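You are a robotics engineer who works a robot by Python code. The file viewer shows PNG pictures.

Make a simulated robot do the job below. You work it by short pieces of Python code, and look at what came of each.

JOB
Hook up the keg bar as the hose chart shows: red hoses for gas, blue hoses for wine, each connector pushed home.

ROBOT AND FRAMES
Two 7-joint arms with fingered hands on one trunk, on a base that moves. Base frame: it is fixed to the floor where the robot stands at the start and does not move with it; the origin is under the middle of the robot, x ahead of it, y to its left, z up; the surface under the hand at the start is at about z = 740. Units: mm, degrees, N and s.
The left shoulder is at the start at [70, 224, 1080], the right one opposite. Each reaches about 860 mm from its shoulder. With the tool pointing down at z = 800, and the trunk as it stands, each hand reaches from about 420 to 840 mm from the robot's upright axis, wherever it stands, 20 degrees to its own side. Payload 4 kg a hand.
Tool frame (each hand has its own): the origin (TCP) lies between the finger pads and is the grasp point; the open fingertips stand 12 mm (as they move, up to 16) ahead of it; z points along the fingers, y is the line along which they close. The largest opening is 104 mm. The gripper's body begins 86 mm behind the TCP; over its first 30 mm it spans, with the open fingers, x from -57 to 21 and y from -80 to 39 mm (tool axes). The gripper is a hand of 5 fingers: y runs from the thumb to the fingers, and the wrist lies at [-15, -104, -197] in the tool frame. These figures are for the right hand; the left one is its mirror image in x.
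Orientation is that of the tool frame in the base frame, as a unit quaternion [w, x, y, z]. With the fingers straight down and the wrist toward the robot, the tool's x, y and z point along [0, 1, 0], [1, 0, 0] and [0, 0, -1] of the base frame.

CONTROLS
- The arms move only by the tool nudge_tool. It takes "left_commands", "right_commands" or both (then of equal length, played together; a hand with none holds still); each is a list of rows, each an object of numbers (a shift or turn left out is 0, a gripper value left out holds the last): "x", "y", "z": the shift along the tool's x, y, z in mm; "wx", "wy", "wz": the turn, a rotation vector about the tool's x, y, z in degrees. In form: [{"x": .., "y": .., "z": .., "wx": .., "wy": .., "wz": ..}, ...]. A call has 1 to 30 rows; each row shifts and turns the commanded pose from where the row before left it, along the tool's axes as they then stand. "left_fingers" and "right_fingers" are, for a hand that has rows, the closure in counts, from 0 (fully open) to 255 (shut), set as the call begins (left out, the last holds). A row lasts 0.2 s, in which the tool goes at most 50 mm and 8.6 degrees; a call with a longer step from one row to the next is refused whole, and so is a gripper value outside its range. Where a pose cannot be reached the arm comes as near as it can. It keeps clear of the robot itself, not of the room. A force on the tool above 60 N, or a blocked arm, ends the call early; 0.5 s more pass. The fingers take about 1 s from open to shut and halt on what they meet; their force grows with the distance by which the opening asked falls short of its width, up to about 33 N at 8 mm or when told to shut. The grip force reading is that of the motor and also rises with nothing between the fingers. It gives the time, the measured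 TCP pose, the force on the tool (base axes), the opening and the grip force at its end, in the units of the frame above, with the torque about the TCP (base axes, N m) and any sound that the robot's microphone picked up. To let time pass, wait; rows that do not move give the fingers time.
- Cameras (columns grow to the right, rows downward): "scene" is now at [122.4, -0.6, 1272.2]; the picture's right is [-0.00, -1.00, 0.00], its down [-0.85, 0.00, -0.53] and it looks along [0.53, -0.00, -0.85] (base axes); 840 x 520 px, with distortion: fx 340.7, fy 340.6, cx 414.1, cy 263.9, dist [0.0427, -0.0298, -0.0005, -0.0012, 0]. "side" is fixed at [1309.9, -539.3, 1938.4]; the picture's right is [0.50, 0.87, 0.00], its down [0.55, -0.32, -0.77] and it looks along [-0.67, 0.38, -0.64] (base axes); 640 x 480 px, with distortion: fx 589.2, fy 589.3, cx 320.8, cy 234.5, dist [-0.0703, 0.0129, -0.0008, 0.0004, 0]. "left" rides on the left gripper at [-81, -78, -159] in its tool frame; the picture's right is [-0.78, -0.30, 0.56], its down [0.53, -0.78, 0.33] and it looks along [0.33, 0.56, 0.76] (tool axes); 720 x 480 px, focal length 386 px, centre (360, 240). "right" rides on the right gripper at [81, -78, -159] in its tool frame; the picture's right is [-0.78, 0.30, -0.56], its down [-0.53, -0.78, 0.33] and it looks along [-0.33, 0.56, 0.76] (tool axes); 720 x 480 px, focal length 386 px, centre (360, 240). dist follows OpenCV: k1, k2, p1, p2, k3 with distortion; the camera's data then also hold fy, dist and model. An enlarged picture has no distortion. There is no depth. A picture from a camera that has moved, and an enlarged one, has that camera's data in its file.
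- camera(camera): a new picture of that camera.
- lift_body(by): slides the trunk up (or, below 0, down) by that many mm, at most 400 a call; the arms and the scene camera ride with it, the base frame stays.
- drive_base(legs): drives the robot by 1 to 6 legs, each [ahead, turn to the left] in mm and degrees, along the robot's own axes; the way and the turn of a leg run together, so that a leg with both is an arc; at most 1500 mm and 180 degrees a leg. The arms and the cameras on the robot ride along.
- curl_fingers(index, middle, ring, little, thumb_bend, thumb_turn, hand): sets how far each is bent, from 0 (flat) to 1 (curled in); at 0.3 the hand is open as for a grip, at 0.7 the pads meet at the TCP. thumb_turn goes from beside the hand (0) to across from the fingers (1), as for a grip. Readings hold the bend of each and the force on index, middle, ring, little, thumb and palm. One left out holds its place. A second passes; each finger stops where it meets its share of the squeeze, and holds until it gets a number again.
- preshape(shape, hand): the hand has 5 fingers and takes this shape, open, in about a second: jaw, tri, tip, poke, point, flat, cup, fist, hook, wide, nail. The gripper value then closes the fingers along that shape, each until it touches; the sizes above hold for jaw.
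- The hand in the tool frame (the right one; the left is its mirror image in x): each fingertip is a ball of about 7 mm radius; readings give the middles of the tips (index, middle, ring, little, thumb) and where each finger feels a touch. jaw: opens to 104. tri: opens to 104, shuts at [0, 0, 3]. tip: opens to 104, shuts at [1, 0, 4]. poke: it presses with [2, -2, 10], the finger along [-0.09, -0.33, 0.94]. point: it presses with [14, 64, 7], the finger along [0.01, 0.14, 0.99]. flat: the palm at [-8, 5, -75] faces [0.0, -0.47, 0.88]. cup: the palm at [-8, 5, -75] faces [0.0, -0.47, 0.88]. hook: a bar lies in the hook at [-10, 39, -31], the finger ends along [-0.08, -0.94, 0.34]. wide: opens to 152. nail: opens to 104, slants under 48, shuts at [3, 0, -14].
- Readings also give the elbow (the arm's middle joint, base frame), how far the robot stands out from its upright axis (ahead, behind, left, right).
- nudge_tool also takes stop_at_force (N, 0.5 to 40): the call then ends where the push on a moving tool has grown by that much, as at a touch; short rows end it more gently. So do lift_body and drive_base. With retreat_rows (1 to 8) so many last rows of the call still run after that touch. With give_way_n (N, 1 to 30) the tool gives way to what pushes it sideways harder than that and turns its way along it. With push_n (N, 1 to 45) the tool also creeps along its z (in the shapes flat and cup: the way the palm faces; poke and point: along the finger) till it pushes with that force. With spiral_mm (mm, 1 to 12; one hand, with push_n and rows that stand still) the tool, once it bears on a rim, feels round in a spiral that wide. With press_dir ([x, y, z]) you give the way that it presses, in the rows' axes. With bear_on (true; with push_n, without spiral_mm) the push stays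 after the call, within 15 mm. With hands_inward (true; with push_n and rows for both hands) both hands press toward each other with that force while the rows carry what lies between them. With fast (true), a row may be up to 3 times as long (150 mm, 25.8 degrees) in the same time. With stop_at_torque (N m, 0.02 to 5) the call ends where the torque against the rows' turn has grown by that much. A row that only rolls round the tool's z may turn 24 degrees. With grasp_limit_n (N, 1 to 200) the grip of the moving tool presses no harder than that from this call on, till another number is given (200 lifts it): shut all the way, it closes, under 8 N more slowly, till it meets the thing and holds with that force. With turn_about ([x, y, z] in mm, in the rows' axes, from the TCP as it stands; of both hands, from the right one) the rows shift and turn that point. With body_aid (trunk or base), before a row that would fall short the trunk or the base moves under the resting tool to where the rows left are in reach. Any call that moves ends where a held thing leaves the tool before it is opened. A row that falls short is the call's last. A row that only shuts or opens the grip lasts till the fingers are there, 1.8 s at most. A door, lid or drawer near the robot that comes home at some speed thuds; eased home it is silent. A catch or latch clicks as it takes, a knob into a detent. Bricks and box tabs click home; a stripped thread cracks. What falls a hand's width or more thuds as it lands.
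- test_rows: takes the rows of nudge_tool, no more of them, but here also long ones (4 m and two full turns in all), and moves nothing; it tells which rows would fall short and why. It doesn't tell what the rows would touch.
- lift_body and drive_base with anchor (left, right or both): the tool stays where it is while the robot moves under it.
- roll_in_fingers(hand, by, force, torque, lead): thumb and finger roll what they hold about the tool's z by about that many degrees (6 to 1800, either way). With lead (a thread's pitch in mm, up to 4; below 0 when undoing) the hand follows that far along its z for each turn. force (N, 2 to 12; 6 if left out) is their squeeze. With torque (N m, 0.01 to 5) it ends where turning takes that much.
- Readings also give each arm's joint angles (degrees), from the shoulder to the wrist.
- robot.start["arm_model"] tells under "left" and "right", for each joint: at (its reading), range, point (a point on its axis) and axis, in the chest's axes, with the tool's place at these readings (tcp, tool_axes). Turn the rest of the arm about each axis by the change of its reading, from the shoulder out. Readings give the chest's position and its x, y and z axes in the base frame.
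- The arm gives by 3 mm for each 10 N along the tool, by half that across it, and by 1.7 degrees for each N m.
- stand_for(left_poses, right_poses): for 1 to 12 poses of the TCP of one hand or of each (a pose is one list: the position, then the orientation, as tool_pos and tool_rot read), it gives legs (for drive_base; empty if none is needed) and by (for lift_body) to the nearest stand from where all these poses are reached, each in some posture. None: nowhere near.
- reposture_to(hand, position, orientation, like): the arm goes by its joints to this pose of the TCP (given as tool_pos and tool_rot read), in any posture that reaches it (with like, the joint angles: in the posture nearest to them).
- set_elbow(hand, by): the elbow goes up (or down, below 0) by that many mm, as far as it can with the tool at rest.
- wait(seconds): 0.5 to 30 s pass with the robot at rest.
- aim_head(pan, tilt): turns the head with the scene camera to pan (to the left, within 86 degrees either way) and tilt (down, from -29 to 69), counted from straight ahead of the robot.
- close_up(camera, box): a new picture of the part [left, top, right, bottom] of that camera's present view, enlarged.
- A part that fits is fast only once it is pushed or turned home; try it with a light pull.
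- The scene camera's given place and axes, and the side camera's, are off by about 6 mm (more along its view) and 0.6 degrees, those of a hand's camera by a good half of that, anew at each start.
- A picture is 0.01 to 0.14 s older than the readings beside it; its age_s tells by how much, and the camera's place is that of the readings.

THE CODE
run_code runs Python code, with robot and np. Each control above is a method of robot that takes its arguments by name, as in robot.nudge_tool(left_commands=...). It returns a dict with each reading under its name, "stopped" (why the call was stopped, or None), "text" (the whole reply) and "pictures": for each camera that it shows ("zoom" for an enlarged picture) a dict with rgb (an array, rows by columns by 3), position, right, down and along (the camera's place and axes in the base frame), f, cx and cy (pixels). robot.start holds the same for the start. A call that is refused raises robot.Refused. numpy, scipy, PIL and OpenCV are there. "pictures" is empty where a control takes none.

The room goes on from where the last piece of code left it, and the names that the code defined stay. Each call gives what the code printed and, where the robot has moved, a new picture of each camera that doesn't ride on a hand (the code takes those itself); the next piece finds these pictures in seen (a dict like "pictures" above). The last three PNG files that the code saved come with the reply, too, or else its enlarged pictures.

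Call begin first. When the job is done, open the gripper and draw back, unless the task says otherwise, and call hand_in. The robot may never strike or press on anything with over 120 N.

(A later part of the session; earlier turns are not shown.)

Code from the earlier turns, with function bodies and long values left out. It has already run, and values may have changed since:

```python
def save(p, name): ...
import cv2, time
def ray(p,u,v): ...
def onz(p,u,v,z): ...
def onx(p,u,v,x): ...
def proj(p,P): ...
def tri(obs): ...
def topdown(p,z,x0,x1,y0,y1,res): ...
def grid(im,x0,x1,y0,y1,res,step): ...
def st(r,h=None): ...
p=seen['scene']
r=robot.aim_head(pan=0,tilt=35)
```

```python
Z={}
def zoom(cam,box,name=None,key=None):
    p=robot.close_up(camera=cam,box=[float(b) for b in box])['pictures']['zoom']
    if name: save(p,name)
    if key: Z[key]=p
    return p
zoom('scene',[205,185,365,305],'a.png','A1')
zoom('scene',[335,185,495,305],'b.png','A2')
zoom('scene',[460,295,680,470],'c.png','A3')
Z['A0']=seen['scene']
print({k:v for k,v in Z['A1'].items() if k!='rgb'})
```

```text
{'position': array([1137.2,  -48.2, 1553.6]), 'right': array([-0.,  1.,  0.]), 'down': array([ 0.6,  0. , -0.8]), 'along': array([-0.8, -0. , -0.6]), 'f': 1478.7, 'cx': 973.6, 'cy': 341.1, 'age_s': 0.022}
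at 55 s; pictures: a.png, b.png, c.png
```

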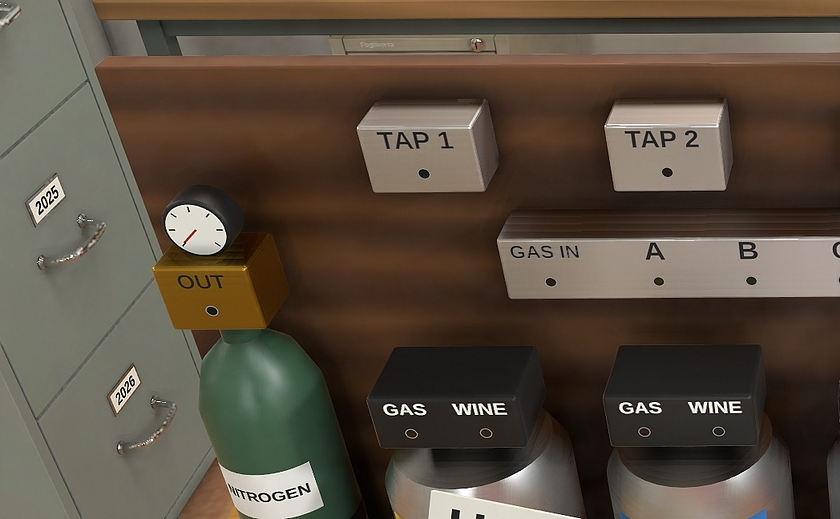

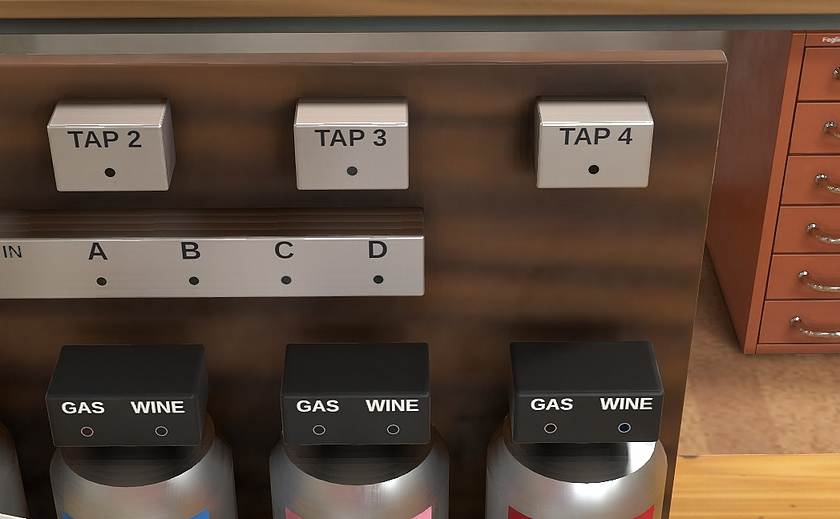

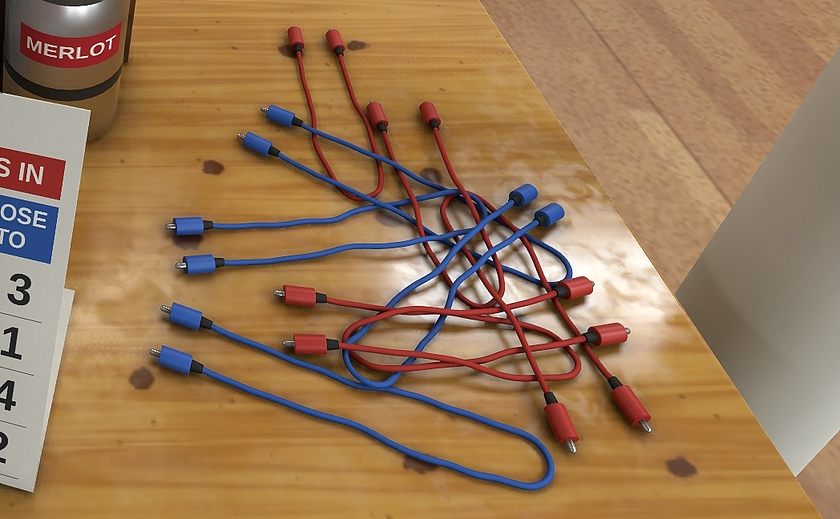

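```python
np.set_printoptions(precision=2,suppress=True)
r=robot.lift_body(by=-330); st(r)
r=robot.aim_head(pan=0,tilt=15)
p=robot.camera(camera='scene')['pictures']['scene']; Z['B0']=p
c=proj(p,[380,-400,1030]); print(c)
zoom('scene',[c[0]-100,c[1]-62,c[0]+100,c[1]+62],'a.png','B1')
c=proj(p,[380,-70,1030]); print(c)
zoom('scene',[c[0]-100,c[1]-62,c[0]+100,c[1]+62],'b.png','B2')
```

```text
t : 60.0
stopped : None
robot x, y, heading : [1278.8, -44.6, -179.4]
stands out : [513.0, 270.0, 584.0, 308.0]
chest position : [1280.2, -46.2, 999.9]
left_tool_pos : [975.7, -496.5, 1155.6]
left_tool_rot : [0.0, 0.711, -0.703, 0.0]
left_force : [-0.6, 0.1, 0.1]
left_finger_gap : 103.6
left_joint angles : [38.9, 119.3, 8.7, 99.4, 120.8, -94.8, 12.4]
left_elbow : [1304.9, -558.4, 1138.0]
right_tool_pos : [843.5, -103.4, 1197.0]
right_tool_rot : [0.0, 0.711, -0.704, 0.0]
right_force : [0.8, 0.0, -0.6]
right_finger_gap : 103.8
right_joint angles : [129.9, 2.0, -64.5, 72.2, 84.7, -115.2, 69.7]
right_elbow : [964.3, 171.1, 1216.3]
[263.8  275.22]
[407.76 275.59]
at 61 s; pictures: scene, side, a.png, b.png
```

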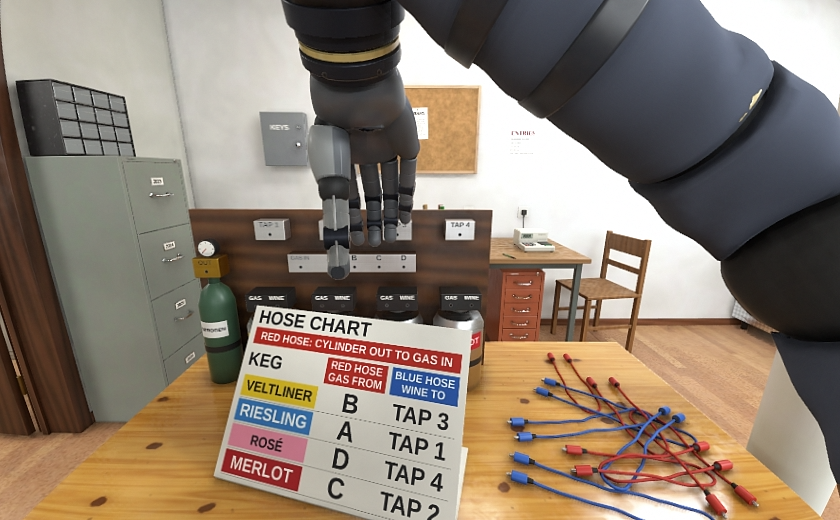

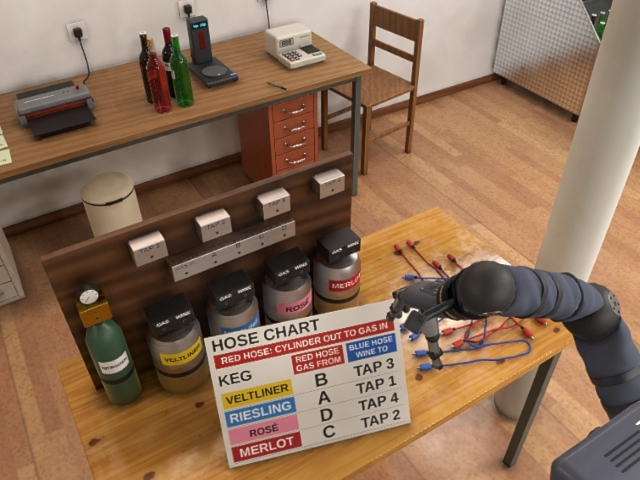

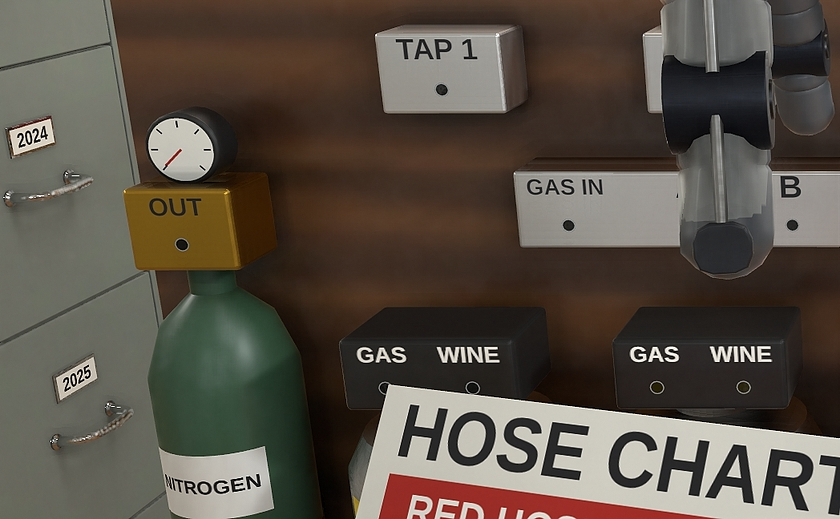

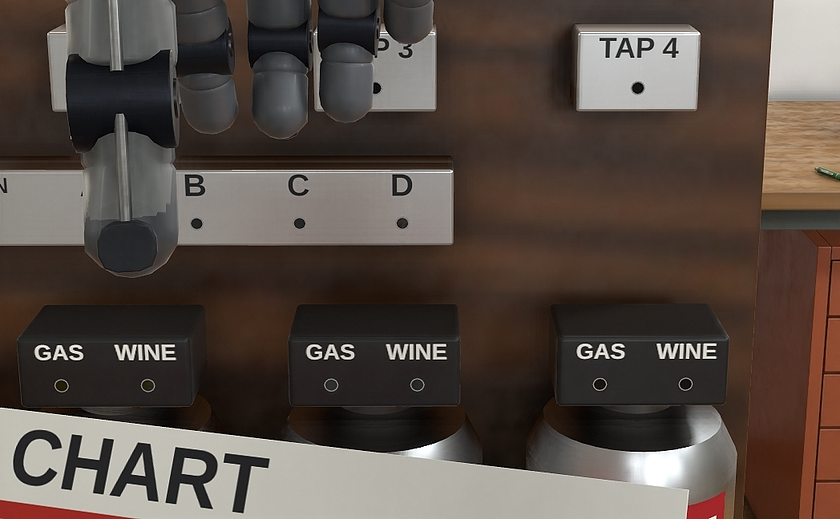

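```python
A1,A2,B1,B2=Z['A1'],Z['A2'],Z['B1'],Z['B2']
ob={'OUT':[(A1,212,311),(B1,181.5,244.5)],'T1':[(A1,424,174),(B1,442,90)],'IN':[(A1,551,282),(B1,568.5,225.5)],
'B':[(A1,751.5,281),(B1,792.5,225),(A2,194,281),(B2,196.5,223.5)],'C':[(A2,286,280),(B2,299.5,223.5)],'D':[(A2,378,279.5),(B2,402,223.5)],
'T4':[(A2,594,169.5),(B2,638,88)],'T3':[(A2,352,171),(B2,376,88)],'VW':[(A1,486,433),(B1,472.5,388)],'RiG':[(A1,644.5,432),(B1,657,387.5)],'RiW':[(A1,718.5,431.5),(B1,743,387.5)],
'RoG':[(A2,319,430),(B2,331,385)],'RoW':[(A2,393,429.5),(B2,417.5,385)],'MG':[(A2,550.5,428),(B2,600,384.5)],'MW':[(A2,624.5,427.5),(B2,686,384)]}
P0={}
for k,o in ob.items():
    X,e=tri(o); P0[k]=X; print(k,X,np.round(e,1))
A0,B0=Z['A0'],Z['B0']
print('chart TL',tri([(A0,289,298),(B0,256,305)]),'TR',tri([(A0,458,330),(B0,471,331)]),'BL',tri([(A0,276,414),(B0,213,476)]))
print('BR',onz(A0,441,461,745), 'board TL',tri([(A0,208,200),(B0,189,210)]),'TR',tri([(A0,487,198),(B0,492,211)]))
A3=Z['A3']
print('conn',tri([(A3,162,354),(B0,511,475)]), onz(A3,162,354,750))
print('table', onz(A0,137,480,740),onz(A0,705,474,740),onz(A0,587,290,740))
```

```text
OUT [ 368.74 -535.44 1034.91] [0.5 0.5]
T1 [ 338.85 -393.19 1117.1 ] [0.3 0.3]
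IN [ 337.2  -328.83 1037.71] [0.6 0.6]
B [ 334.42 -199.78 1037.57] [0.6 0.5 0.6 0.7]
C [ 331.59 -140.46 1036.93] [0.5 0.5]
D [ 329.86  -80.88 1036.61] [0.6 0.6]
T4 [ 326.28   54.01 1116.05] [0.5 0.5]
T3 [ 330.77  -95.37 1116.58] [0.2 0.2]
VW [ 398.28 -368.15  961.75] [0.6 0.6]
RiG [ 395.77 -266.99  961.42] [0.7 0.7]
RiW [ 394.18 -219.77  960.95] [0.7 0.7]
RoG [ 391.38 -118.3   960.63] [0.7 0.7]
RoW [389.7  -70.5  960.13] [0.6 0.6]
MG [386.04  31.28 959.32] [0.7 0.7]
MW [385.17  79.25 959.45] [0.6 0.6]
chart TL (array([ 507.88, -359.38, 1008.82]), [2.3324096542391475, 2.332409654239339]) TR (array([600.56,  43.68, 999.41]), [0.5027295748991295, 0.5027295748991817]) BL (array([ 648.67, -400.23,  747.85]), [1.2760303307302794, 1.2760303307302956])
BR [756.55   9.22 745.  ] board TL (array([ 299.01, -598.66, 1168.75]), [0.9590057770403793, 0.9590057770404686]) TR (array([ 266.97,  140.96, 1165.5 ]), [1.9406372666816647, 1.9406372666814642])
conn (array([640.92, 119.73, 743.86]), [2.1226322212625, 2.1226322212625695]) [645.33 120.46 750.  ]
table [ 798.97 -651.02  740.  ] [777.04 590.36 740.  ] [139.19 587.08 740.  ]
at 61 s; pictures: none, as the robot has not moved
```

```python
src = r'''
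import numpy as np
from scipy.spatial.transform import Rotation as Rot
from scipy.optimize import least_squares
def unit(v):
    v=np.array(v,float); return v/np.linalg.norm(v)
def q2R(q): return Rot.from_quat([q[1],q[2],q[3],q[0]]).as_matrix()
def R2q(R):
    x,y,z,w=Rot.from_matrix(R).as_quat(); return [float(w),float(x),float(y),float(z)]
def rod(a,th):
    x,y,z=a; c=np.cos(th); s=np.sin(th); C=1-c
    return np.array([[c+x*x*C,x*y*C-z*s,x*z*C+y*s],[y*x*C+z*s,c+y*y*C,y*z*C-x*s],[z*x*C-y*s,z*y*C+x*s,c+z*z*C]])
def Rz(d): return rod((0,0,1),np.radians(d))
def rotv(R): return Rot.from_matrix(R).as_rotvec()
AM={}
for h,m in robot.start['arm_model'].items():
    T=np.array(m['tool_axes']).T; U,_,V=np.linalg.svd(T)
    AM[h]=dict(at=np.array(m['at']),rng=np.array(m['range']),pt=np.array(m['point']),ax=np.array([unit(a) for a in m['axis']]),tcp=np.array(m['tcp']),R=U@V)
def fk(h,q,full=False):
    m=AM[h]; R=np.eye(3); t=np.zeros(3); pts=[];axs=[]
    d=np.radians(np.array(q,float)-m['at'])
    for i in range(7):
        pts.append(R@m['pt'][i]+t); axs.append(R@m['ax'][i])
        Ri=rod(m['ax'][i],d[i]); ti=m['pt'][i]-Ri@m['pt'][i]
        t=R@ti+t; R=R@Ri
    p=R@m['tcp']+t; Rt=R@m['R']
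    return (p,Rt,np.array(pts),np.array(axs)) if full else (p,Rt)
def ik(h,p,R,q0,iters=60,mid=0.0,margin=3):
    m=AM[h]; lo=m['rng'][:,0]+margin; hi=m['rng'][:,1]-margin
    q=np.clip(np.array(q0,float),lo,hi); W=250.
    for it in range(iters):
        pp,RR,pts,axs=fk(h,q,True)
        e=np.r_[p-pp,W*rotv(R@RR.T)]
        n=np.linalg.norm(e)
        if n<0.3 and (mid==0 or it>iters-8): break
        J=np.vstack([np.cross(axs,pp-pts).T,W*axs.T])
        if n>120: e=e*120/n
        free=np.ones(7,bool)
        for _ in range(3):
            Jf=J*free
            Ji=Jf.T@np.linalg.inv(Jf@Jf.T+(20 if n>5 else 3)**2*np.eye(6))
            dq=np.degrees(Ji@e)
            if mid and it<iters-8:
                c=(lo+hi)/2; u=(q-c)/((hi-lo)/2)
                g=-mid*u**3*10*free
                dq=dq+(np.eye(7)-Ji@Jf)@g
            bad=((q+dq<lo)&(q<=lo+1e-6))|((q+dq>hi)&(q>=hi-1e-6))
            if not (bad&free).any(): break
            free&=~bad
        q=np.clip(q+dq*free,lo,hi)
    pp,RR=fk(h,q); return q,np.linalg.norm(np.r_[p-pp,W*rotv(R@RR.T)])
def jmargin(h,q):
    m=AM[h]; return np.minimum(q-m['rng'][:,0],m['rng'][:,1]-q)
def tochest(base,p,R):
    x,y,hd,z=base; Rc=Rz(hd); return Rc.T@(np.array(p,float)-[x,y,z]),Rc.T@R
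def fromchest(base,p):
    x,y,hd,z=base; return (Rz(hd)@np.array(p,float).T).T+[x,y,z]
def graspR(h,a,t,roll=0):
    # a: pin direction; index side leads; t: tilt of tool z toward the pin; roll about a (0: hand above)
    a=unit(a); dn=np.array([0,0,-1.]); dn=unit(dn-a*(dn@a)); dn=rod(a,np.radians(roll))@dn
    t=np.radians(t); z=a*np.sin(t)+dn*np.cos(t); x=a*np.cos(t)-dn*np.sin(t)
    if h=='left': x=-x
    return np.array([x,np.cross(z,x),z]).T
'''
open('lib1.py','w').write(src); exec(src)
def base_of(r):
    c=r['chest position']; ax=np.array(r['chest axes']); return (c[0],c[1],np.degrees(np.arctan2(ax[0][1],ax[0][0])),c[2])
r=robot.wait(seconds=0.5); b=base_of(r); print(b, r['chest axes'])
for h in ('left','right'):
    p,R,pts,_=fk(h,r[h+'_joint angles'],True); print(fromchest(b,p),r[h+'_tool_pos'],fromchest(b,pts[3]),r[h+'_elbow'], type(r[h+'_tool_rot']))
    print(np.linalg.norm(pts[3]-pts[1]),np.linalg.norm(pts[5]-pts[3]))
print(r['right_tool_rot'])
t0=time.time()
rng=np.random.default_rng(0)
def iks(h,base,p,R,n=12,seeds=()):
    pc,Rc=tochest(base,p,R); out=[]
    S=list(seeds)+[np.array([rng.uniform(0,90),rng.uniform(10,80),rng.uniform(-70,70),rng.uniform(40,110),rng.uniform(-150,150),rng.uniform(-100,100),rng.uniform(-160,160)]) for _ in range(n)]
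    for s in S:
        q,e=ik(h,pc,Rc,s,mid=1.0)
        if e<1 and not any(np.abs(q-o).max()<15 for o in out): out.append(q)
    out.sort(key=lambda q:-jmargin(h,q).min())
    return out
a=-unit([1,0.028,0])
for roll in (-90,-45,0,45,90):
    print('roll',roll, graspR('right',a,30,roll)[:,2])
    for q in iks('right',(1000,-200,180,1150),[410,0,960],graspR('right',a,30,roll),8)[:3]: print('  ',q.round(0),jmargin('right',q).min().round(0), fk('right',q,True)[2][3].round(0))
print(time.time()-t0)
```

```text
(1280.2, -46.1, np.float64(-179.43851933517914), 999.9) [[-1.0, -0.0098, -0.0001], [0.0098, -1.0, -0.0002], [-0.0001, -0.0002, 1.0]]
[ 976.66 -495.73 1154.7 ] [975.7, -496.4, 1155.2] [1303.28 -556.95 1139.99] [1304.9, -558.4, 1138.0] <class 'list'>
330.5639502815311 310.65147798182153
[ 844.34 -103.65 1195.48] [843.5, -103.5, 1196.6] [ 960.29  169.5  1218.57] [964.3, 171.1, 1216.3] <class 'list'>
330.6159856994214 310.6573161868043
[0.0, 0.711, -0.704, 0.0]
roll -90 [-0.52  0.85 -0.  ]
   [  27.    4.  -44.   75. -107.  -95.   83.] 20.0 [ 232. -235. -288.]
   [ 20.  -6. -27.  75.  57.  84. -92.] 17.0 [ 198. -182. -302.]
roll -45 [-0.52  0.6  -0.61]
   [ 27.  -9. -28.  91. -84. -98.  82.] 14.0 [ 234. -162. -280.]
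   [ 25. -15. -23.  91.  90.  92. -98.] 8.0 [ 219. -134. -281.]
roll 0 [-0.5  -0.01 -0.87]
   [ 109.   27. -119.  104. -114.   96.   -6.] 19.0 [ 357. -361.   90.]
   [  34.  -15.  -10.  104.  -54. -109.   81.] 6.0 [ 265. -135. -252.]
   [  90.   32.  -94.  104.   50. -112.  164.] 3.0 [ 359. -386.   -2.]
roll 45 [-0.48 -0.63 -0.61]
   [  84.   54.  -83.  108. -109.   76.  -17.] 36.0 [ 279. -481.  -19.]
   [ 52.  42. -38. 108.  54. -99. 151.] 16.0 [ 281. -435. -145.]
   [-50. 140.  35. 108. -87.  41. -11.] 7.0 [ 281. -426.  155.]
roll 90 [-0.48 -0.88 -0.  ]
   [ 61.  65. -67.  99. -69.  44. -44.] 45.0 [ 211. -516.  -70.]
   [ 45.  60. -45.  99. -79.  53. -41.] 45.0 [ 206. -503. -118.]
   [ 44.  59. -43.  99. 101. -54. 139.] 33.0 [ 206. -502. -121.]
1.433192491531372
at 62 s; pictures: scene, side
```

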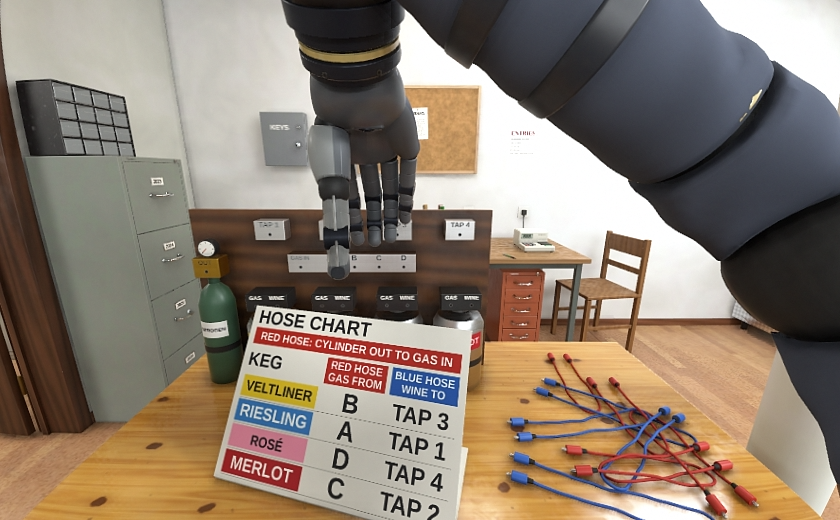

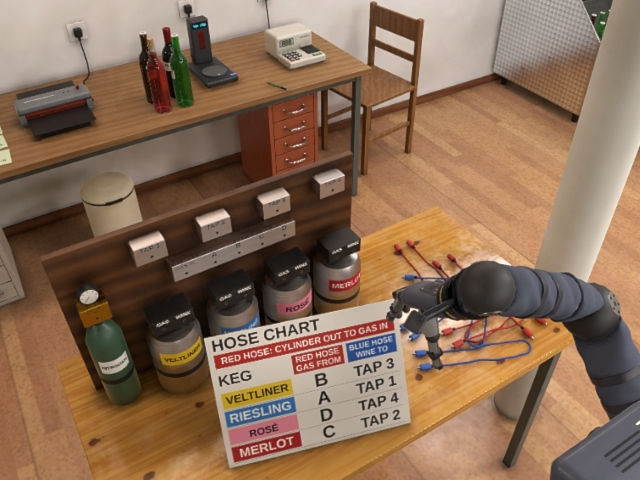

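```python
t0=time.time()
for t in (15,30):
  for zc in (1100,1250):
    for P in ([400,-250,755],[500,-100,755],[400,50,755],[550,-300,755]):
        s=''
        for yaw in range(-180,180,30):
            a=[np.cos(np.radians(yaw)),np.sin(np.radians(yaw)),0]
            Q=iks('right',(0,0,0,zc),P,graspR('right',a,t),4)
            s+='%4d:%3s '%(yaw,int(jmargin('right',Q[0]).min()) if Q else '-')
        print(t,zc,P,s)
print(time.time()-t0)
```

```text
15 1100 [400, -250, 755] -180: 44 -150: 29 -120: 20  -90: 15  -60:  -  -30:  -    0:  9   30:  7   60:  4   90: 10  120: 21  150: 33 
15 1100 [500, -100, 755] -180: 45 -150: 30 -120: 16  -90:  9  -60:  -  -30: 14    0:  -   30: 24   60: 20   90: 26  120: 35  150:  - 
15 1100 [400, 50, 755] -180: 44 -150: 32 -120: 24  -90: 14  -60:  8  -30:  5    0:  -   30: 10   60: 19   90: 22  120: 24  150: 33 
15 1100 [550, -300, 755] -180: 19 -150: 12 -120:  4  -90:  3  -60:  -  -30: 17    0:  8   30: 19   60: 33   90: 41  120: 55  150: 44 
15 1250 [400, -250, 755] -180: 56 -150: 36 -120: 19  -90: 23  -60: 21  -30: 21    0: 19   30: 29   60: 27   90: 32  120: 41  150: 53 
15 1250 [500, -100, 755] -180: 38 -150: 23 -120:  -  -90:  -  -60: 13  -30: 19    0:  9   30: 20   60: 34   90: 43  120: 54  150: 26 
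15 1250 [400, 50, 755] -180: 36 -150: 27 -120: 14  -90:  3  -60:  -  -30:  3    0:  6   30: 11   60: 21   90: 32  120: 44  150: 44 
15 1250 [550, -300, 755] -180:  - -150:  - -120:  -  -90:  -  -60: 20  -30: 27    0: 27   30: 33   60: 47   90: 60  120: 65  150: 42 
30 1100 [400, -250, 755] -180: 34 -150: 12 -120: 14  -90: 12  -60: 14  -30:  4    0: 11   30:  3   60:  6   90: 16  120: 31  150: 39 
30 1100 [500, -100, 755] -180: 36 -150: 14 -120:  3  -90:  3  -60:  -  -30:  8    0: 15   30: 20   60: 22   90: 27  120: 42  150: 41 
30 1100 [400, 50, 755] -180: 29 -150: 27 -120:  5  -90:  3  -60:  -  -30:  -    0:  3   30:  5   60: 20   90: 19  120: 27  150: 42 
30 1100 [550, -300, 755] -180:  - -150:  - -120:  -  -90:  3  -60:  3  -30: 16    0: 20   30: 29   60: 12   90: 47  120: 47  150: 22 
30 1250 [400, -250, 755] -180: 27 -150:  - -120: 19  -90: 17  -60:  3  -30: 10    0: 22   30: 28   60: 30   90: 39  120: 22  150: 43 
30 1250 [500, -100, 755] -180: 17 -150:  - -120:  -  -90:  -  -60:  8  -30: 12    0: 11   30: 24   60: 38   90: 44  120: 55  150: 44 
30 1250 [400, 50, 755] -180: 34 -150: 14 -120:  -  -90:  -  -60:  -  -30:  -    0:  3   30: 12   60: 26   90: 39  120: 42  150: 40 
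30 1250 [550, -300, 755] -180:  - -150:  - -120:  -  -90:  -  -60: 19  -30:  6    0: 23   30: 33   60: 55   90: 69  120: 47  150:  - 
24.196650981903076
at 62 s; pictures: none, as the robot has not moved
```

```python
for P in ([450,-200,755],):
    for yaw in (-30,0,30,60,90,120,150,180,210):
        a=[np.cos(np.radians(yaw)),np.sin(np.radians(yaw)),0]
        print(yaw)
        for q in iks('right',(0,0,0,1230),P,graspR('right',a,25),14)[:4]: print('    ',q.round(0),jmargin('right',q).min().round(0), fk('right',q,True)[2][3].round(0))
q=np.array([61,45,-50,99,-69,44,-44.]); print(fk('right',q),fk('left',q*[1,1,1,1,1,1,1]),fk('left',q*[1,1,-1,1,-1,1,-1]))
```

```text
-30
     [  73.   15. -125.   88. -113.   95.   34.] 20.0 [ 375. -297. -105.]
     [  70.   17. -120.   88.   64.  -98. -148.] 17.0 [ 368. -306. -118.]
     [   5.  -17.  -11.   88.  -60. -102.  133.] 6.0 [ 115. -125. -312.]
     [  4. -20.  -7.  88. 117.  99. -49.] 3.0 [ 111. -110. -307.]
0
     [  73.   22. -129.  102. -137.   94.   20.] 18.0 [ 363. -335. -105.]
     [ -5.  -5. -19. 102. -49. -88. 113.] 18.0 [  58. -190. -329.]
     [  75.   20. -132.  102.   46.  -91. -158.] 14.0 [ 371. -325.  -94.]
     [ -7.  -9. -15. 102. 127.  84. -70.] 14.0 [  51. -166. -325.]
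30
     [-11.   8. -19. 111. -31. -71.  93.] 31.0 [  24. -267. -325.]
     [-11.   9. -20. 111. 150.  71. -86.] 14.0 [  26. -272. -324.]
     [  76.   30. -138.  111. -161.   83.    5.] 3.0 [ 350. -378.  -86.]
     [  80.   25. -144.  111.   22.  -81. -169.] 3.0 [ 366. -355.  -69.]
60
     [ -6.  36. -29. 113.  -4. -55.  85.] 31.0 [  57. -409. -275.]
     [-13.  20. -14. 113.  -2. -54.  63.] 31.0 [  17. -332. -308.]
90
     [ -9.  28. -10. 106.  37. -49.  21.] 38.0 [  45. -376. -293.]
     [  1.  47. -33. 106.  33. -36.  47.] 38.0 [  90. -460. -232.]
     [ 15.  56. -54. 106.  24. -30.  68.] 38.0 [ 132. -491. -187.]
     [   8.   53.  -45.  106. -152.   32. -121.] 12.0 [ 114. -480. -205.]
120
     [ 30.  57. -65.  94.  90. -28.  -8.] 50.0 [ 176. -491. -166.]
     [ 10.  45. -32.  94.  77. -46. -12.] 50.0 [ 129. -453. -233.]
     [  3.  32. -14.  94.  67. -60. -18.] 50.0 [ 104. -398. -280.]
     [  70.   56. -120.   94.  -36.    7.  137.] 27.0 [ 255. -488.  -79.]
150
     [ 26.  41. -41.  78.  93. -67. -45.] 48.0 [ 195. -432. -226.]
     [ 55.  50. -92.  78. -53.  44. 126.] 46.0 [ 255. -465. -132.]
     [ 37.  47. -62.  78. -74.  56. 133.] 39.0 [ 219. -456. -184.]
     [ 81. -13. 138.  78. 104.  81.  52.] 9.0 [ 389. -164.  -63.]
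180
     [ 52.  37. -79.  62. -65.  74. 108.] 41.0 [ 289. -410. -165.]
     [ 40.  33. -53.  62.  95. -86. -69.] 29.0 [ 263. -391. -211.]
     [ 75. -16. 128.  62.  92.  90.  47.] 7.0 [ 378. -149.  -93.]
210
     [ 60.  25. -92.  49. -66.  89.  86.] 26.0 [ 336. -349. -152.]
     [ 51.  24. -68.  49.  94. -98. -92.] 17.0 [ 314. -341. -190.]
     [ 71. -20. 118.  49.  81.  96.  37.] 3.0 [ 366. -131. -114.]
(array([599.63, -53.83, -24.75]), array([[ 0.95,  0.21,  0.25],
       [-0.31,  0.33,  0.89],
       [ 0.11, -0.92,  0.38]])) (array([599.45,  53.5 , -24.81]), array([[-0.95,  0.21,  0.25],
       [-0.31, -0.33, -0.89],
       [-0.11, -0.92,  0.38]])) (array([ 17.79, 676.74, 278.69]), array([[ 0.53, -0.63, -0.56],
       [ 0.78,  0.63,  0.03],
       [ 0.33, -0.46,  0.83]]))
at 62 s; pictures: none, as the robot has not moved
```

```python
src = r'''
S={}
def upd(r):
    S.update({k:v for k,v in r.items() if k not in('pictures',)}); return r
def pose(h): return np.array(S[h+'_tool_pos'],float), q2R(S[h+'_tool_rot'])
def base_of(r):
    c=r['chest position']; ax=np.array(r['chest axes']); return (c[0],c[1],float(np.degrees(np.arctan2(ax[0][1],ax[0][0]))),c[2])
def repost(h,p,R,like):
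    r=upd(robot.reposture_to(hand=h,position=[float(v) for v in p],orientation=R2q(R),like=[float(v) for v in like])); return r
def cam(c,name=None):
    p=robot.camera(camera=c)['pictures'][c]
    if name: save(p,name)
    return p
def brief(*hs):
    print('t',S['t'],'stopped',S['stopped'],'base',np.round(base_of(S),1))
    for h in hs: print(' ',h,S[h+'_tool_pos'],S[h+'_tool_rot'],'F',S[h+'_force'],'gap',S[h+'_finger_gap'],'grip',S[h+'_grip_force'],'q',np.round(S[h+'_joint angles']).tolist())
'''
open('lib2.py','w').write(src); exec(src)
upd(robot.lift_body(by=300))
b=base_of(S)
for h,sg in (('right',1),('left',-1)):
    yaw=60*sg
    Rc=graspR(h,[np.cos(np.radians(yaw)),np.sin(np.radians(yaw)),0],25,sg*25)
    pc=np.array([450,-200*sg,-170.])
    q,e=ik(h,pc,Rc,[20,40,-35,113,20,-55,85],mid=1.0); print(q,e)
    r=repost(h,fromchest(b,pc),Rz(b[2])@Rc,q); brief(h)
upd(robot.aim_head(pan=0,tilt=45))
```

```text
[ 70.56  66.91 -61.39 127.84  76.87 -82.66 101.52] 3.9698903923717e-06
t 68.7 stopped None base [1280.4  -46.2 -179.4 1296.2]
  right [828.7, 149.4, 1127.2] [-0.075, -0.44, 0.847, -0.29] F [-0.1, -0.6, 0.2] gap 103.8 grip 0.0 q [70.0, 67.0, -60.0, 128.0, 77.0, -83.0, 101.0]
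[ 70.44  66.97 -61.27 127.81  76.89 -82.62 101.41] 3.965970165661959e-06
t 71.2 stopped None base [1279.2  -46.8 -179.4 1299.8]
  left [831.7, -250.5, 1127.9] [-0.289, 0.85, -0.433, -0.078] F [0.1, 0.4, -0.5] gap 103.6 grip 0.0 q [67.0, 66.0, -58.0, 128.0, 76.0, -84.0, 101.0]
at 73 s; pictures: scene, side
```

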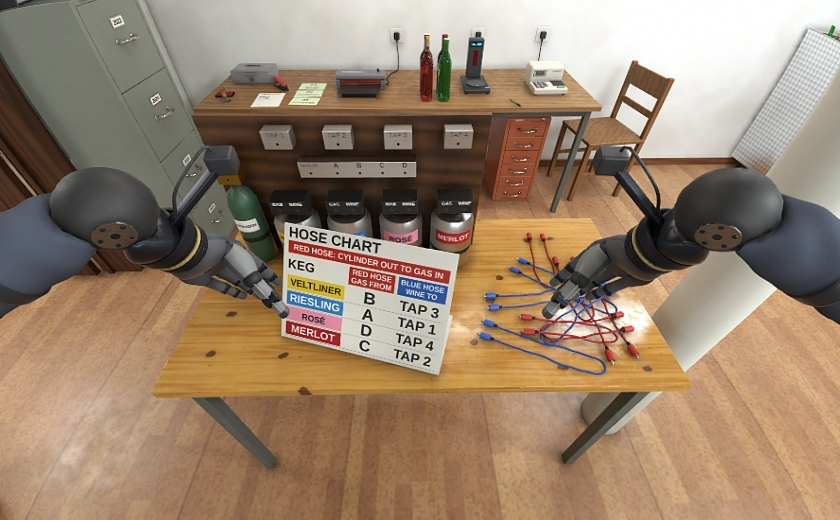

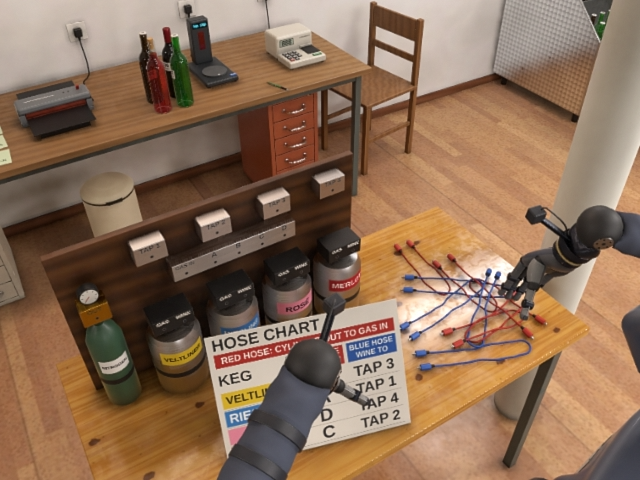

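```python
upd(robot.preshape(shape='tri',hand='right')); upd(robot.preshape(shape='tip',hand='left'))
for c in (0,100,150,180,205,230):
    upd(robot.nudge_tool(left_commands=[{}],right_commands=[{}],left_fingers=c,right_fingers=c))
    for h in ('right','left'): print(c,h,S[h+'_finger_gap'],S[h+'_bend'],S[h+'_fingertips'])
    if c==205:
        cam('right','a.png'); cam('left','b.png')
        p=cam('scene'); u=proj(p,pose('right')[0]); zoom('scene',[u[0]-50,u[1]-100,u[0]+150,u[1]+25],'c.png')
```

```text
0 right 101.9 [0.31, 0.3, 0.95, 0.96, 0.3, 0.97] [[8.5, 57.7, 2.4], [-9.3, 59.1, 4.2], [-25.4, -7.6, -55.7], [-36.1, -7.2, -61.2], [0.3, -60.3, 2.0]]
0 left 98.3 [0.31, 0.93, 0.94, 0.96, 0.3, 0.97] [[1.0, 57.6, 1.2], [9.8, -4.5, -46.5], [25.2, -7.5, -53.9], [36.1, -8.9, -62.2], [0.5, -59.2, 2.9]]
100 right 63.1 [0.46, 0.46, 0.95, 0.96, 0.46, 0.99] [[9.2, 38.0, 4.3], [-8.8, 37.6, 3.7], [-25.4, -7.6, -55.7], [-37.5, -8.7, -62.3], [-0.3, -39.3, 2.7]]
100 left 62.8 [0.46, 0.93, 0.95, 0.96, 0.45, 1.0] [[-0.5, 38.9, 4.0], [9.8, -4.5, -46.5], [24.7, -8.0, -55.5], [35.1, -7.5, -61.7], [-1.2, -38.5, 2.7]]
150 right 43.3 [0.54, 0.54, 0.95, 0.96, 0.53, 1.0] [[9.6, 27.8, 4.8], [-9.3, 27.2, 2.8], [-25.1, -7.2, -56.1], [-36.6, -8.2, -61.6], [-0.1, -29.0, 2.8]]
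150 left 42.9 [0.54, 0.93, 0.95, 0.96, 0.54, 1.0] [[0.8, 28.8, 3.6], [9.0, -3.7, -49.0], [24.7, -8.0, -55.5], [35.1, -7.5, -61.7], [0.3, -28.7, 2.8]]
180 right 30.3 [0.59, 0.58, 0.95, 0.96, 0.58, 1.0] [[7.9, 21.0, 3.8], [-7.7, 22.5, 4.2], [-25.1, -7.3, -54.8], [-35.5, -8.5, -62.7], [0.2, -22.1, 2.4]]
180 left 30.6 [0.59, 0.93, 0.95, 0.96, 0.58, 1.0] [[0.2, 20.9, 3.8], [8.7, -3.4, -47.2], [25.3, -6.7, -55.8], [35.1, -7.5, -61.7], [0.4, -22.0, 2.7]]
205 right 20.7 [0.64, 0.64, 0.95, 0.96, 0.62, 1.0] [[9.6, 15.8, 2.8], [-7.2, 15.7, 3.2], [-24.6, -8.1, -56.3], [-35.5, -8.5, -62.7], [0.2, -14.6, 2.0]]
205 left 19.4 [0.63, 0.93, 0.95, 0.96, 0.63, 1.0] [[-0.2, 15.4, 4.8], [8.7, -3.4, -47.2], [25.5, -6.9, -55.6], [37.2, -8.5, -61.7], [-0.4, -17.9, 3.0]]
230 right 9.4 [0.66, 0.67, 0.95, 0.97, 0.67, 1.0] [[9.1, 11.7, 3.8], [-8.7, 11.8, 2.5], [-25.5, -7.0, -55.7], [-35.5, -8.5, -62.7], [0.5, -12.3, 3.2]]
230 left 10.6 [0.66, 0.93, 0.95, 0.96, 0.66, 1.0] [[-1.5, 11.8, 4.1], [8.7, -3.4, -47.2], [24.7, -6.8, -56.7], [35.3, -7.8, -61.9], [0.4, -12.4, 2.5]]
at 81 s; pictures: scene, side, a.png, b.png, c.png
```

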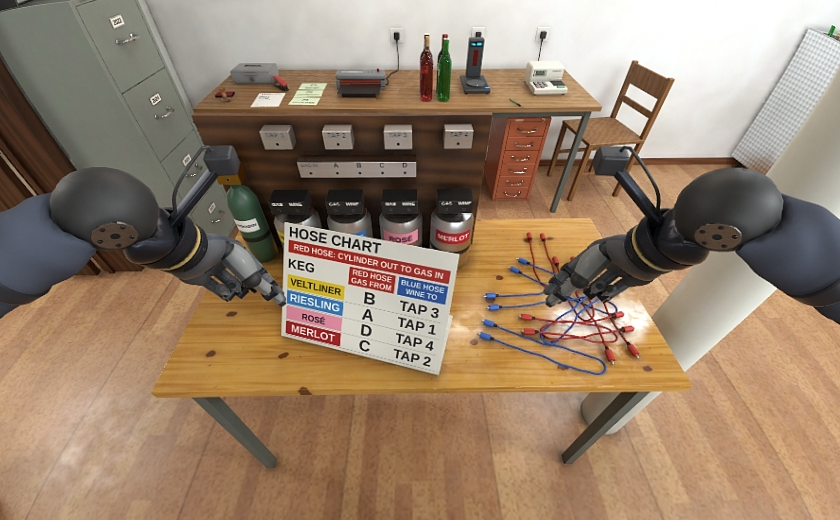

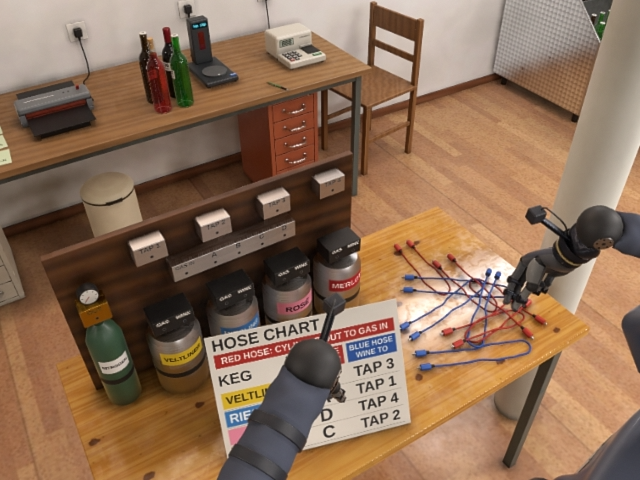

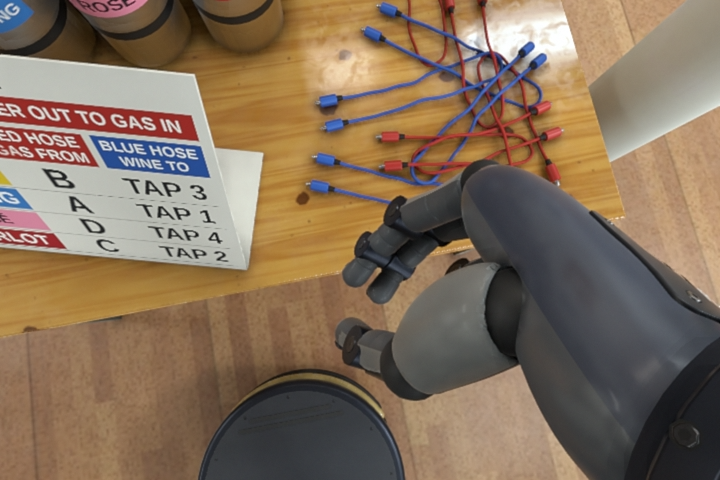

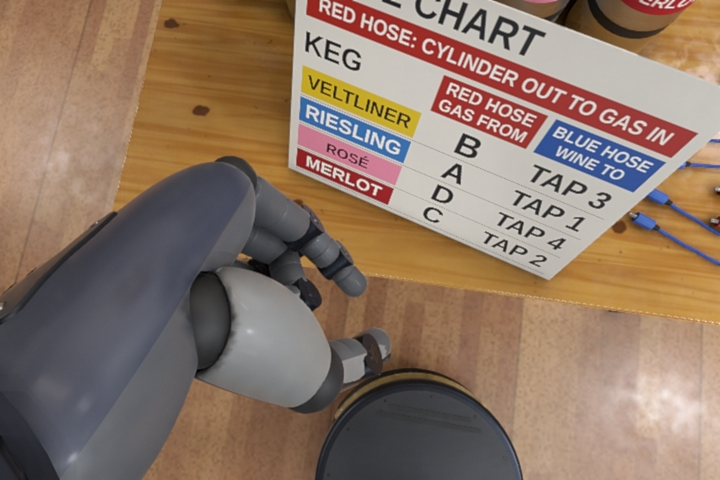

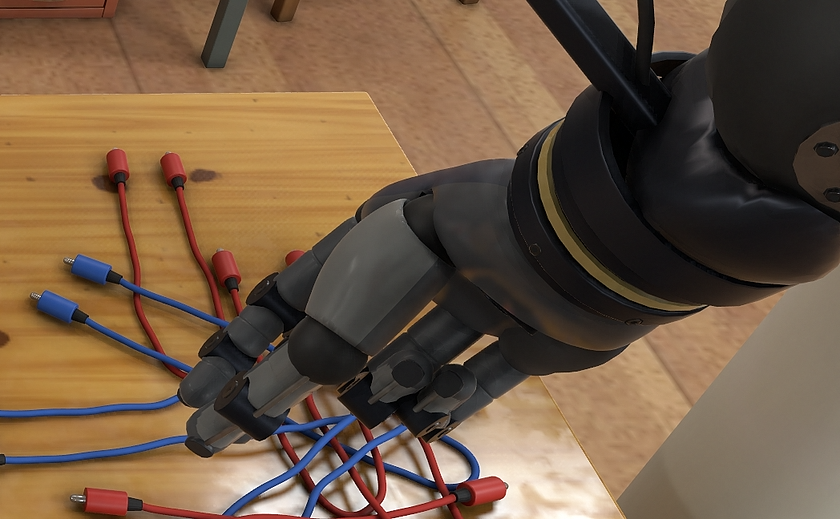

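```python
upd(robot.preshape(shape='tri',hand='left'))
for roll in (15,30,45,60):
  print('roll',roll)
  for dz in (100,200,300):
    for d in (520,600,680):
        s=''
        for lat in (-400,-300,-200,-100,0,100):
            q,e=ik('right',np.array([d,lat,-dz]),graspR('right',[1,0,0],22,roll),[45,40,-35,100,50,-90,140],mid=1.0,iters=50)
            s+=' %4d:%3s'%(lat,int(jmargin('right',q).min()) if e<1 else '-')
            if lat==-200: qq=q
        print('  dz',dz,'d',d,s,qq.round(0))
```

```text
roll 15
  dz 100 d 520  -400:  7 -300:  5 -200:  5 -100:  -    0:  -  100:  - [ 110.   42.  -96.  114.   81. -107.  167.]
  dz 100 d 600  -400: 10 -300:  8 -200:  8 -100:  8    0:  5  100:  5 [ 102.   36.  -90.   95.   73. -107.  154.]
  dz 100 d 680  -400: 13 -300:  9 -200:  8 -100:  7    0:  6  100:  - [  94.   26.  -79.   73.   60. -106.  139.]
  dz 200 d 520  -400: 14 -300:  6 -200:  4 -100:  -    0:  -  100:  - [  84.   43.  -83.  117.   62. -111.  168.]
  dz 200 d 600  -400: 15 -300:  8 -200:  5 -100:  4    0:  3  100:  4 [  78.   36.  -75.   98.   53. -110.  153.]
  dz 200 d 680  -400: 18 -300: 11 -200:  6 -100:  3    0:  6  100:  - [  72.   24.  -59.   76.   36. -109.  135.]
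  dz 300 d 520  -400: 19 -300:  4 -200:  3 -100:  -    0:  -  100:  - [  56.   40.  -68.  113.   39. -112.  159.]
  dz 300 d 600  -400: 20 -300:  9 -200:  3 -100:  3    0:  3  100:  3 [  48.   26.  -49.   95.   22. -112.  138.]
  dz 300 d 680  -400: 25 -300: 17 -200: 11 -100: 10    0: 12  100:  - [  53.   16.  -43.   73.   14. -103.  126.]
roll 30
  dz 100 d 520  -400: 14 -300: 13 -200:  7 -100:  -    0:  -  100:  - [ 102.   51.  -84.  115.   83. -100.  164.]
  dz 100 d 600  -400: 16 -300: 15 -200: 15 -100:  8    0:  3  100:  3 [  96.   43.  -80.   97.   77. -100.  153.]
  dz 100 d 680  -400: 18 -300: 15 -200: 14 -100: 12    0: 11  100:  5 [  90.   31.  -71.   75.   66. -101.  140.]
  dz 200 d 520  -400: 24 -300: 17 -200:  8 -100:  -    0:  -  100:  - [  73.   50.  -68.  118.   64. -103.  163.]
  dz 200 d 600  -400: 24 -300: 18 -200: 12 -100:  8    0:  5  100:  6 [  71.   41.  -63.  100.   58. -102.  151.]
  dz 200 d 680  -400: 24 -300: 20 -200: 15 -100: 12    0: 12  100:  7 [ 72.  30. -58.  78.  51. -99. 138.]
  dz 300 d 520  -400: 32 -300: 19 -200:  5 -100:  3    0:  3  100:  - [  36.   37.  -39.  116.   35. -109.  146.]
  dz 300 d 600  -400: 30 -300: 21 -200: 11 -100:  5    0:  4  100:  9 [  45.   31.  -42.   97.   34. -103.  139.]
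  dz 300 d 680  -400: 31 -300: 25 -200: 19 -100: 16    0: 18  100:  4 [ 54.  24. -43.  75.  32. -96. 131.]
roll 45
  dz 100 d 520  -400: 21 -300: 21 -200: 10 -100:  -    0:  -  100:  - [ 90.  58. -72. 115.  86. -93. 161.]
  dz 100 d 600  -400: 21 -300: 22 -200: 20 -100:  9    0:  3  100:  3 [ 88.  48. -69.  97.  81. -93. 152.]
  dz 100 d 680  -400: 21 -300: 21 -200: 20 -100: 19    0: 18  100: 16 [ 86.  36. -64.  75.  74. -94. 139.]
  dz 200 d 520  -400: 33 -300: 28 -200: 13 -100:  3    0:  -  100:  - [ 60.  55. -54. 118.  69. -92. 159.]
  dz 200 d 600  -400: 30 -300: 27 -200: 22 -100: 14    0: 10  100:  9 [ 65.  46. -55. 100.  66. -92. 149.]
  dz 200 d 680  -400: 28 -300: 27 -200: 24 -100: 20    0: 19  100: 15 [ 69.  35. -54.  78.  62. -91. 137.]
  dz 300 d 520  -400: 43 -300: 33 -200: 20 -100:  8    0:  3  100:  5 [ 31.  44. -34. 115.  49. -94. 147.]
  dz 300 d 600  -400: 37 -300: 32 -200: 23 -100: 16    0: 13  100: 14 [ 42.  37. -39.  97.  49. -91. 140.]
  dz 300 d 680  -400: 36 -300: 33 -200: 28 -100: 25    0: 25  100: 12 [ 53.  29. -42.  75.  48. -86. 131.]
roll 60
  dz 100 d 520  -400: 27 -300: 30 -200: 14 -100:  3    0:  -  100:  - [ 76.  63. -58. 115.  92. -83. 157.]
  dz 100 d 600  -400: 24 -300: 28 -200: 23 -100: 10    0:  3  100:  3 [ 78.  52. -59.  97.  88. -85. 149.]
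  dz 100 d 680  -400: 21 -300: 25 -200: 27 -100: 23    0: 17  100: 14 [ 79.  40. -56.  75.  83. -88. 138.]
  dz 200 d 520  -400: 39 -300: 34 -200: 18 -100:  7    0:  4  100:  6 [ 48.  60. -42. 117.  77. -80. 153.]
  dz 200 d 600  -400: 33 -300: 35 -200: 27 -100: 17    0: 12  100: 11 [ 57.  49. -47.  98.  76. -82. 145.]
  dz 200 d 680  -400: 29 -300: 32 -200: 32 -100: 28    0: 22  100: 19 [ 64.  38. -48.  76.  73. -83. 134.]
  dz 300 d 520  -400: 48 -300: 38 -200: 28 -100: 22    0: 15  100: 15 [ 25.  48. -27. 112.  62. -80. 144.]
  dz 300 d 600  -400: 40 -300: 41 -200: 35 -100: 27    0: 23  100: 18 [ 38.  42. -35.  94.  63. -79. 137.]
  dz 300 d 680  -400: 36 -300: 38 -200: 37 -100: 34    0: 30  100: 18 [ 50.  33. -39.  72.  63. -78. 127.]
at 82 s; pictures: scene, side
```

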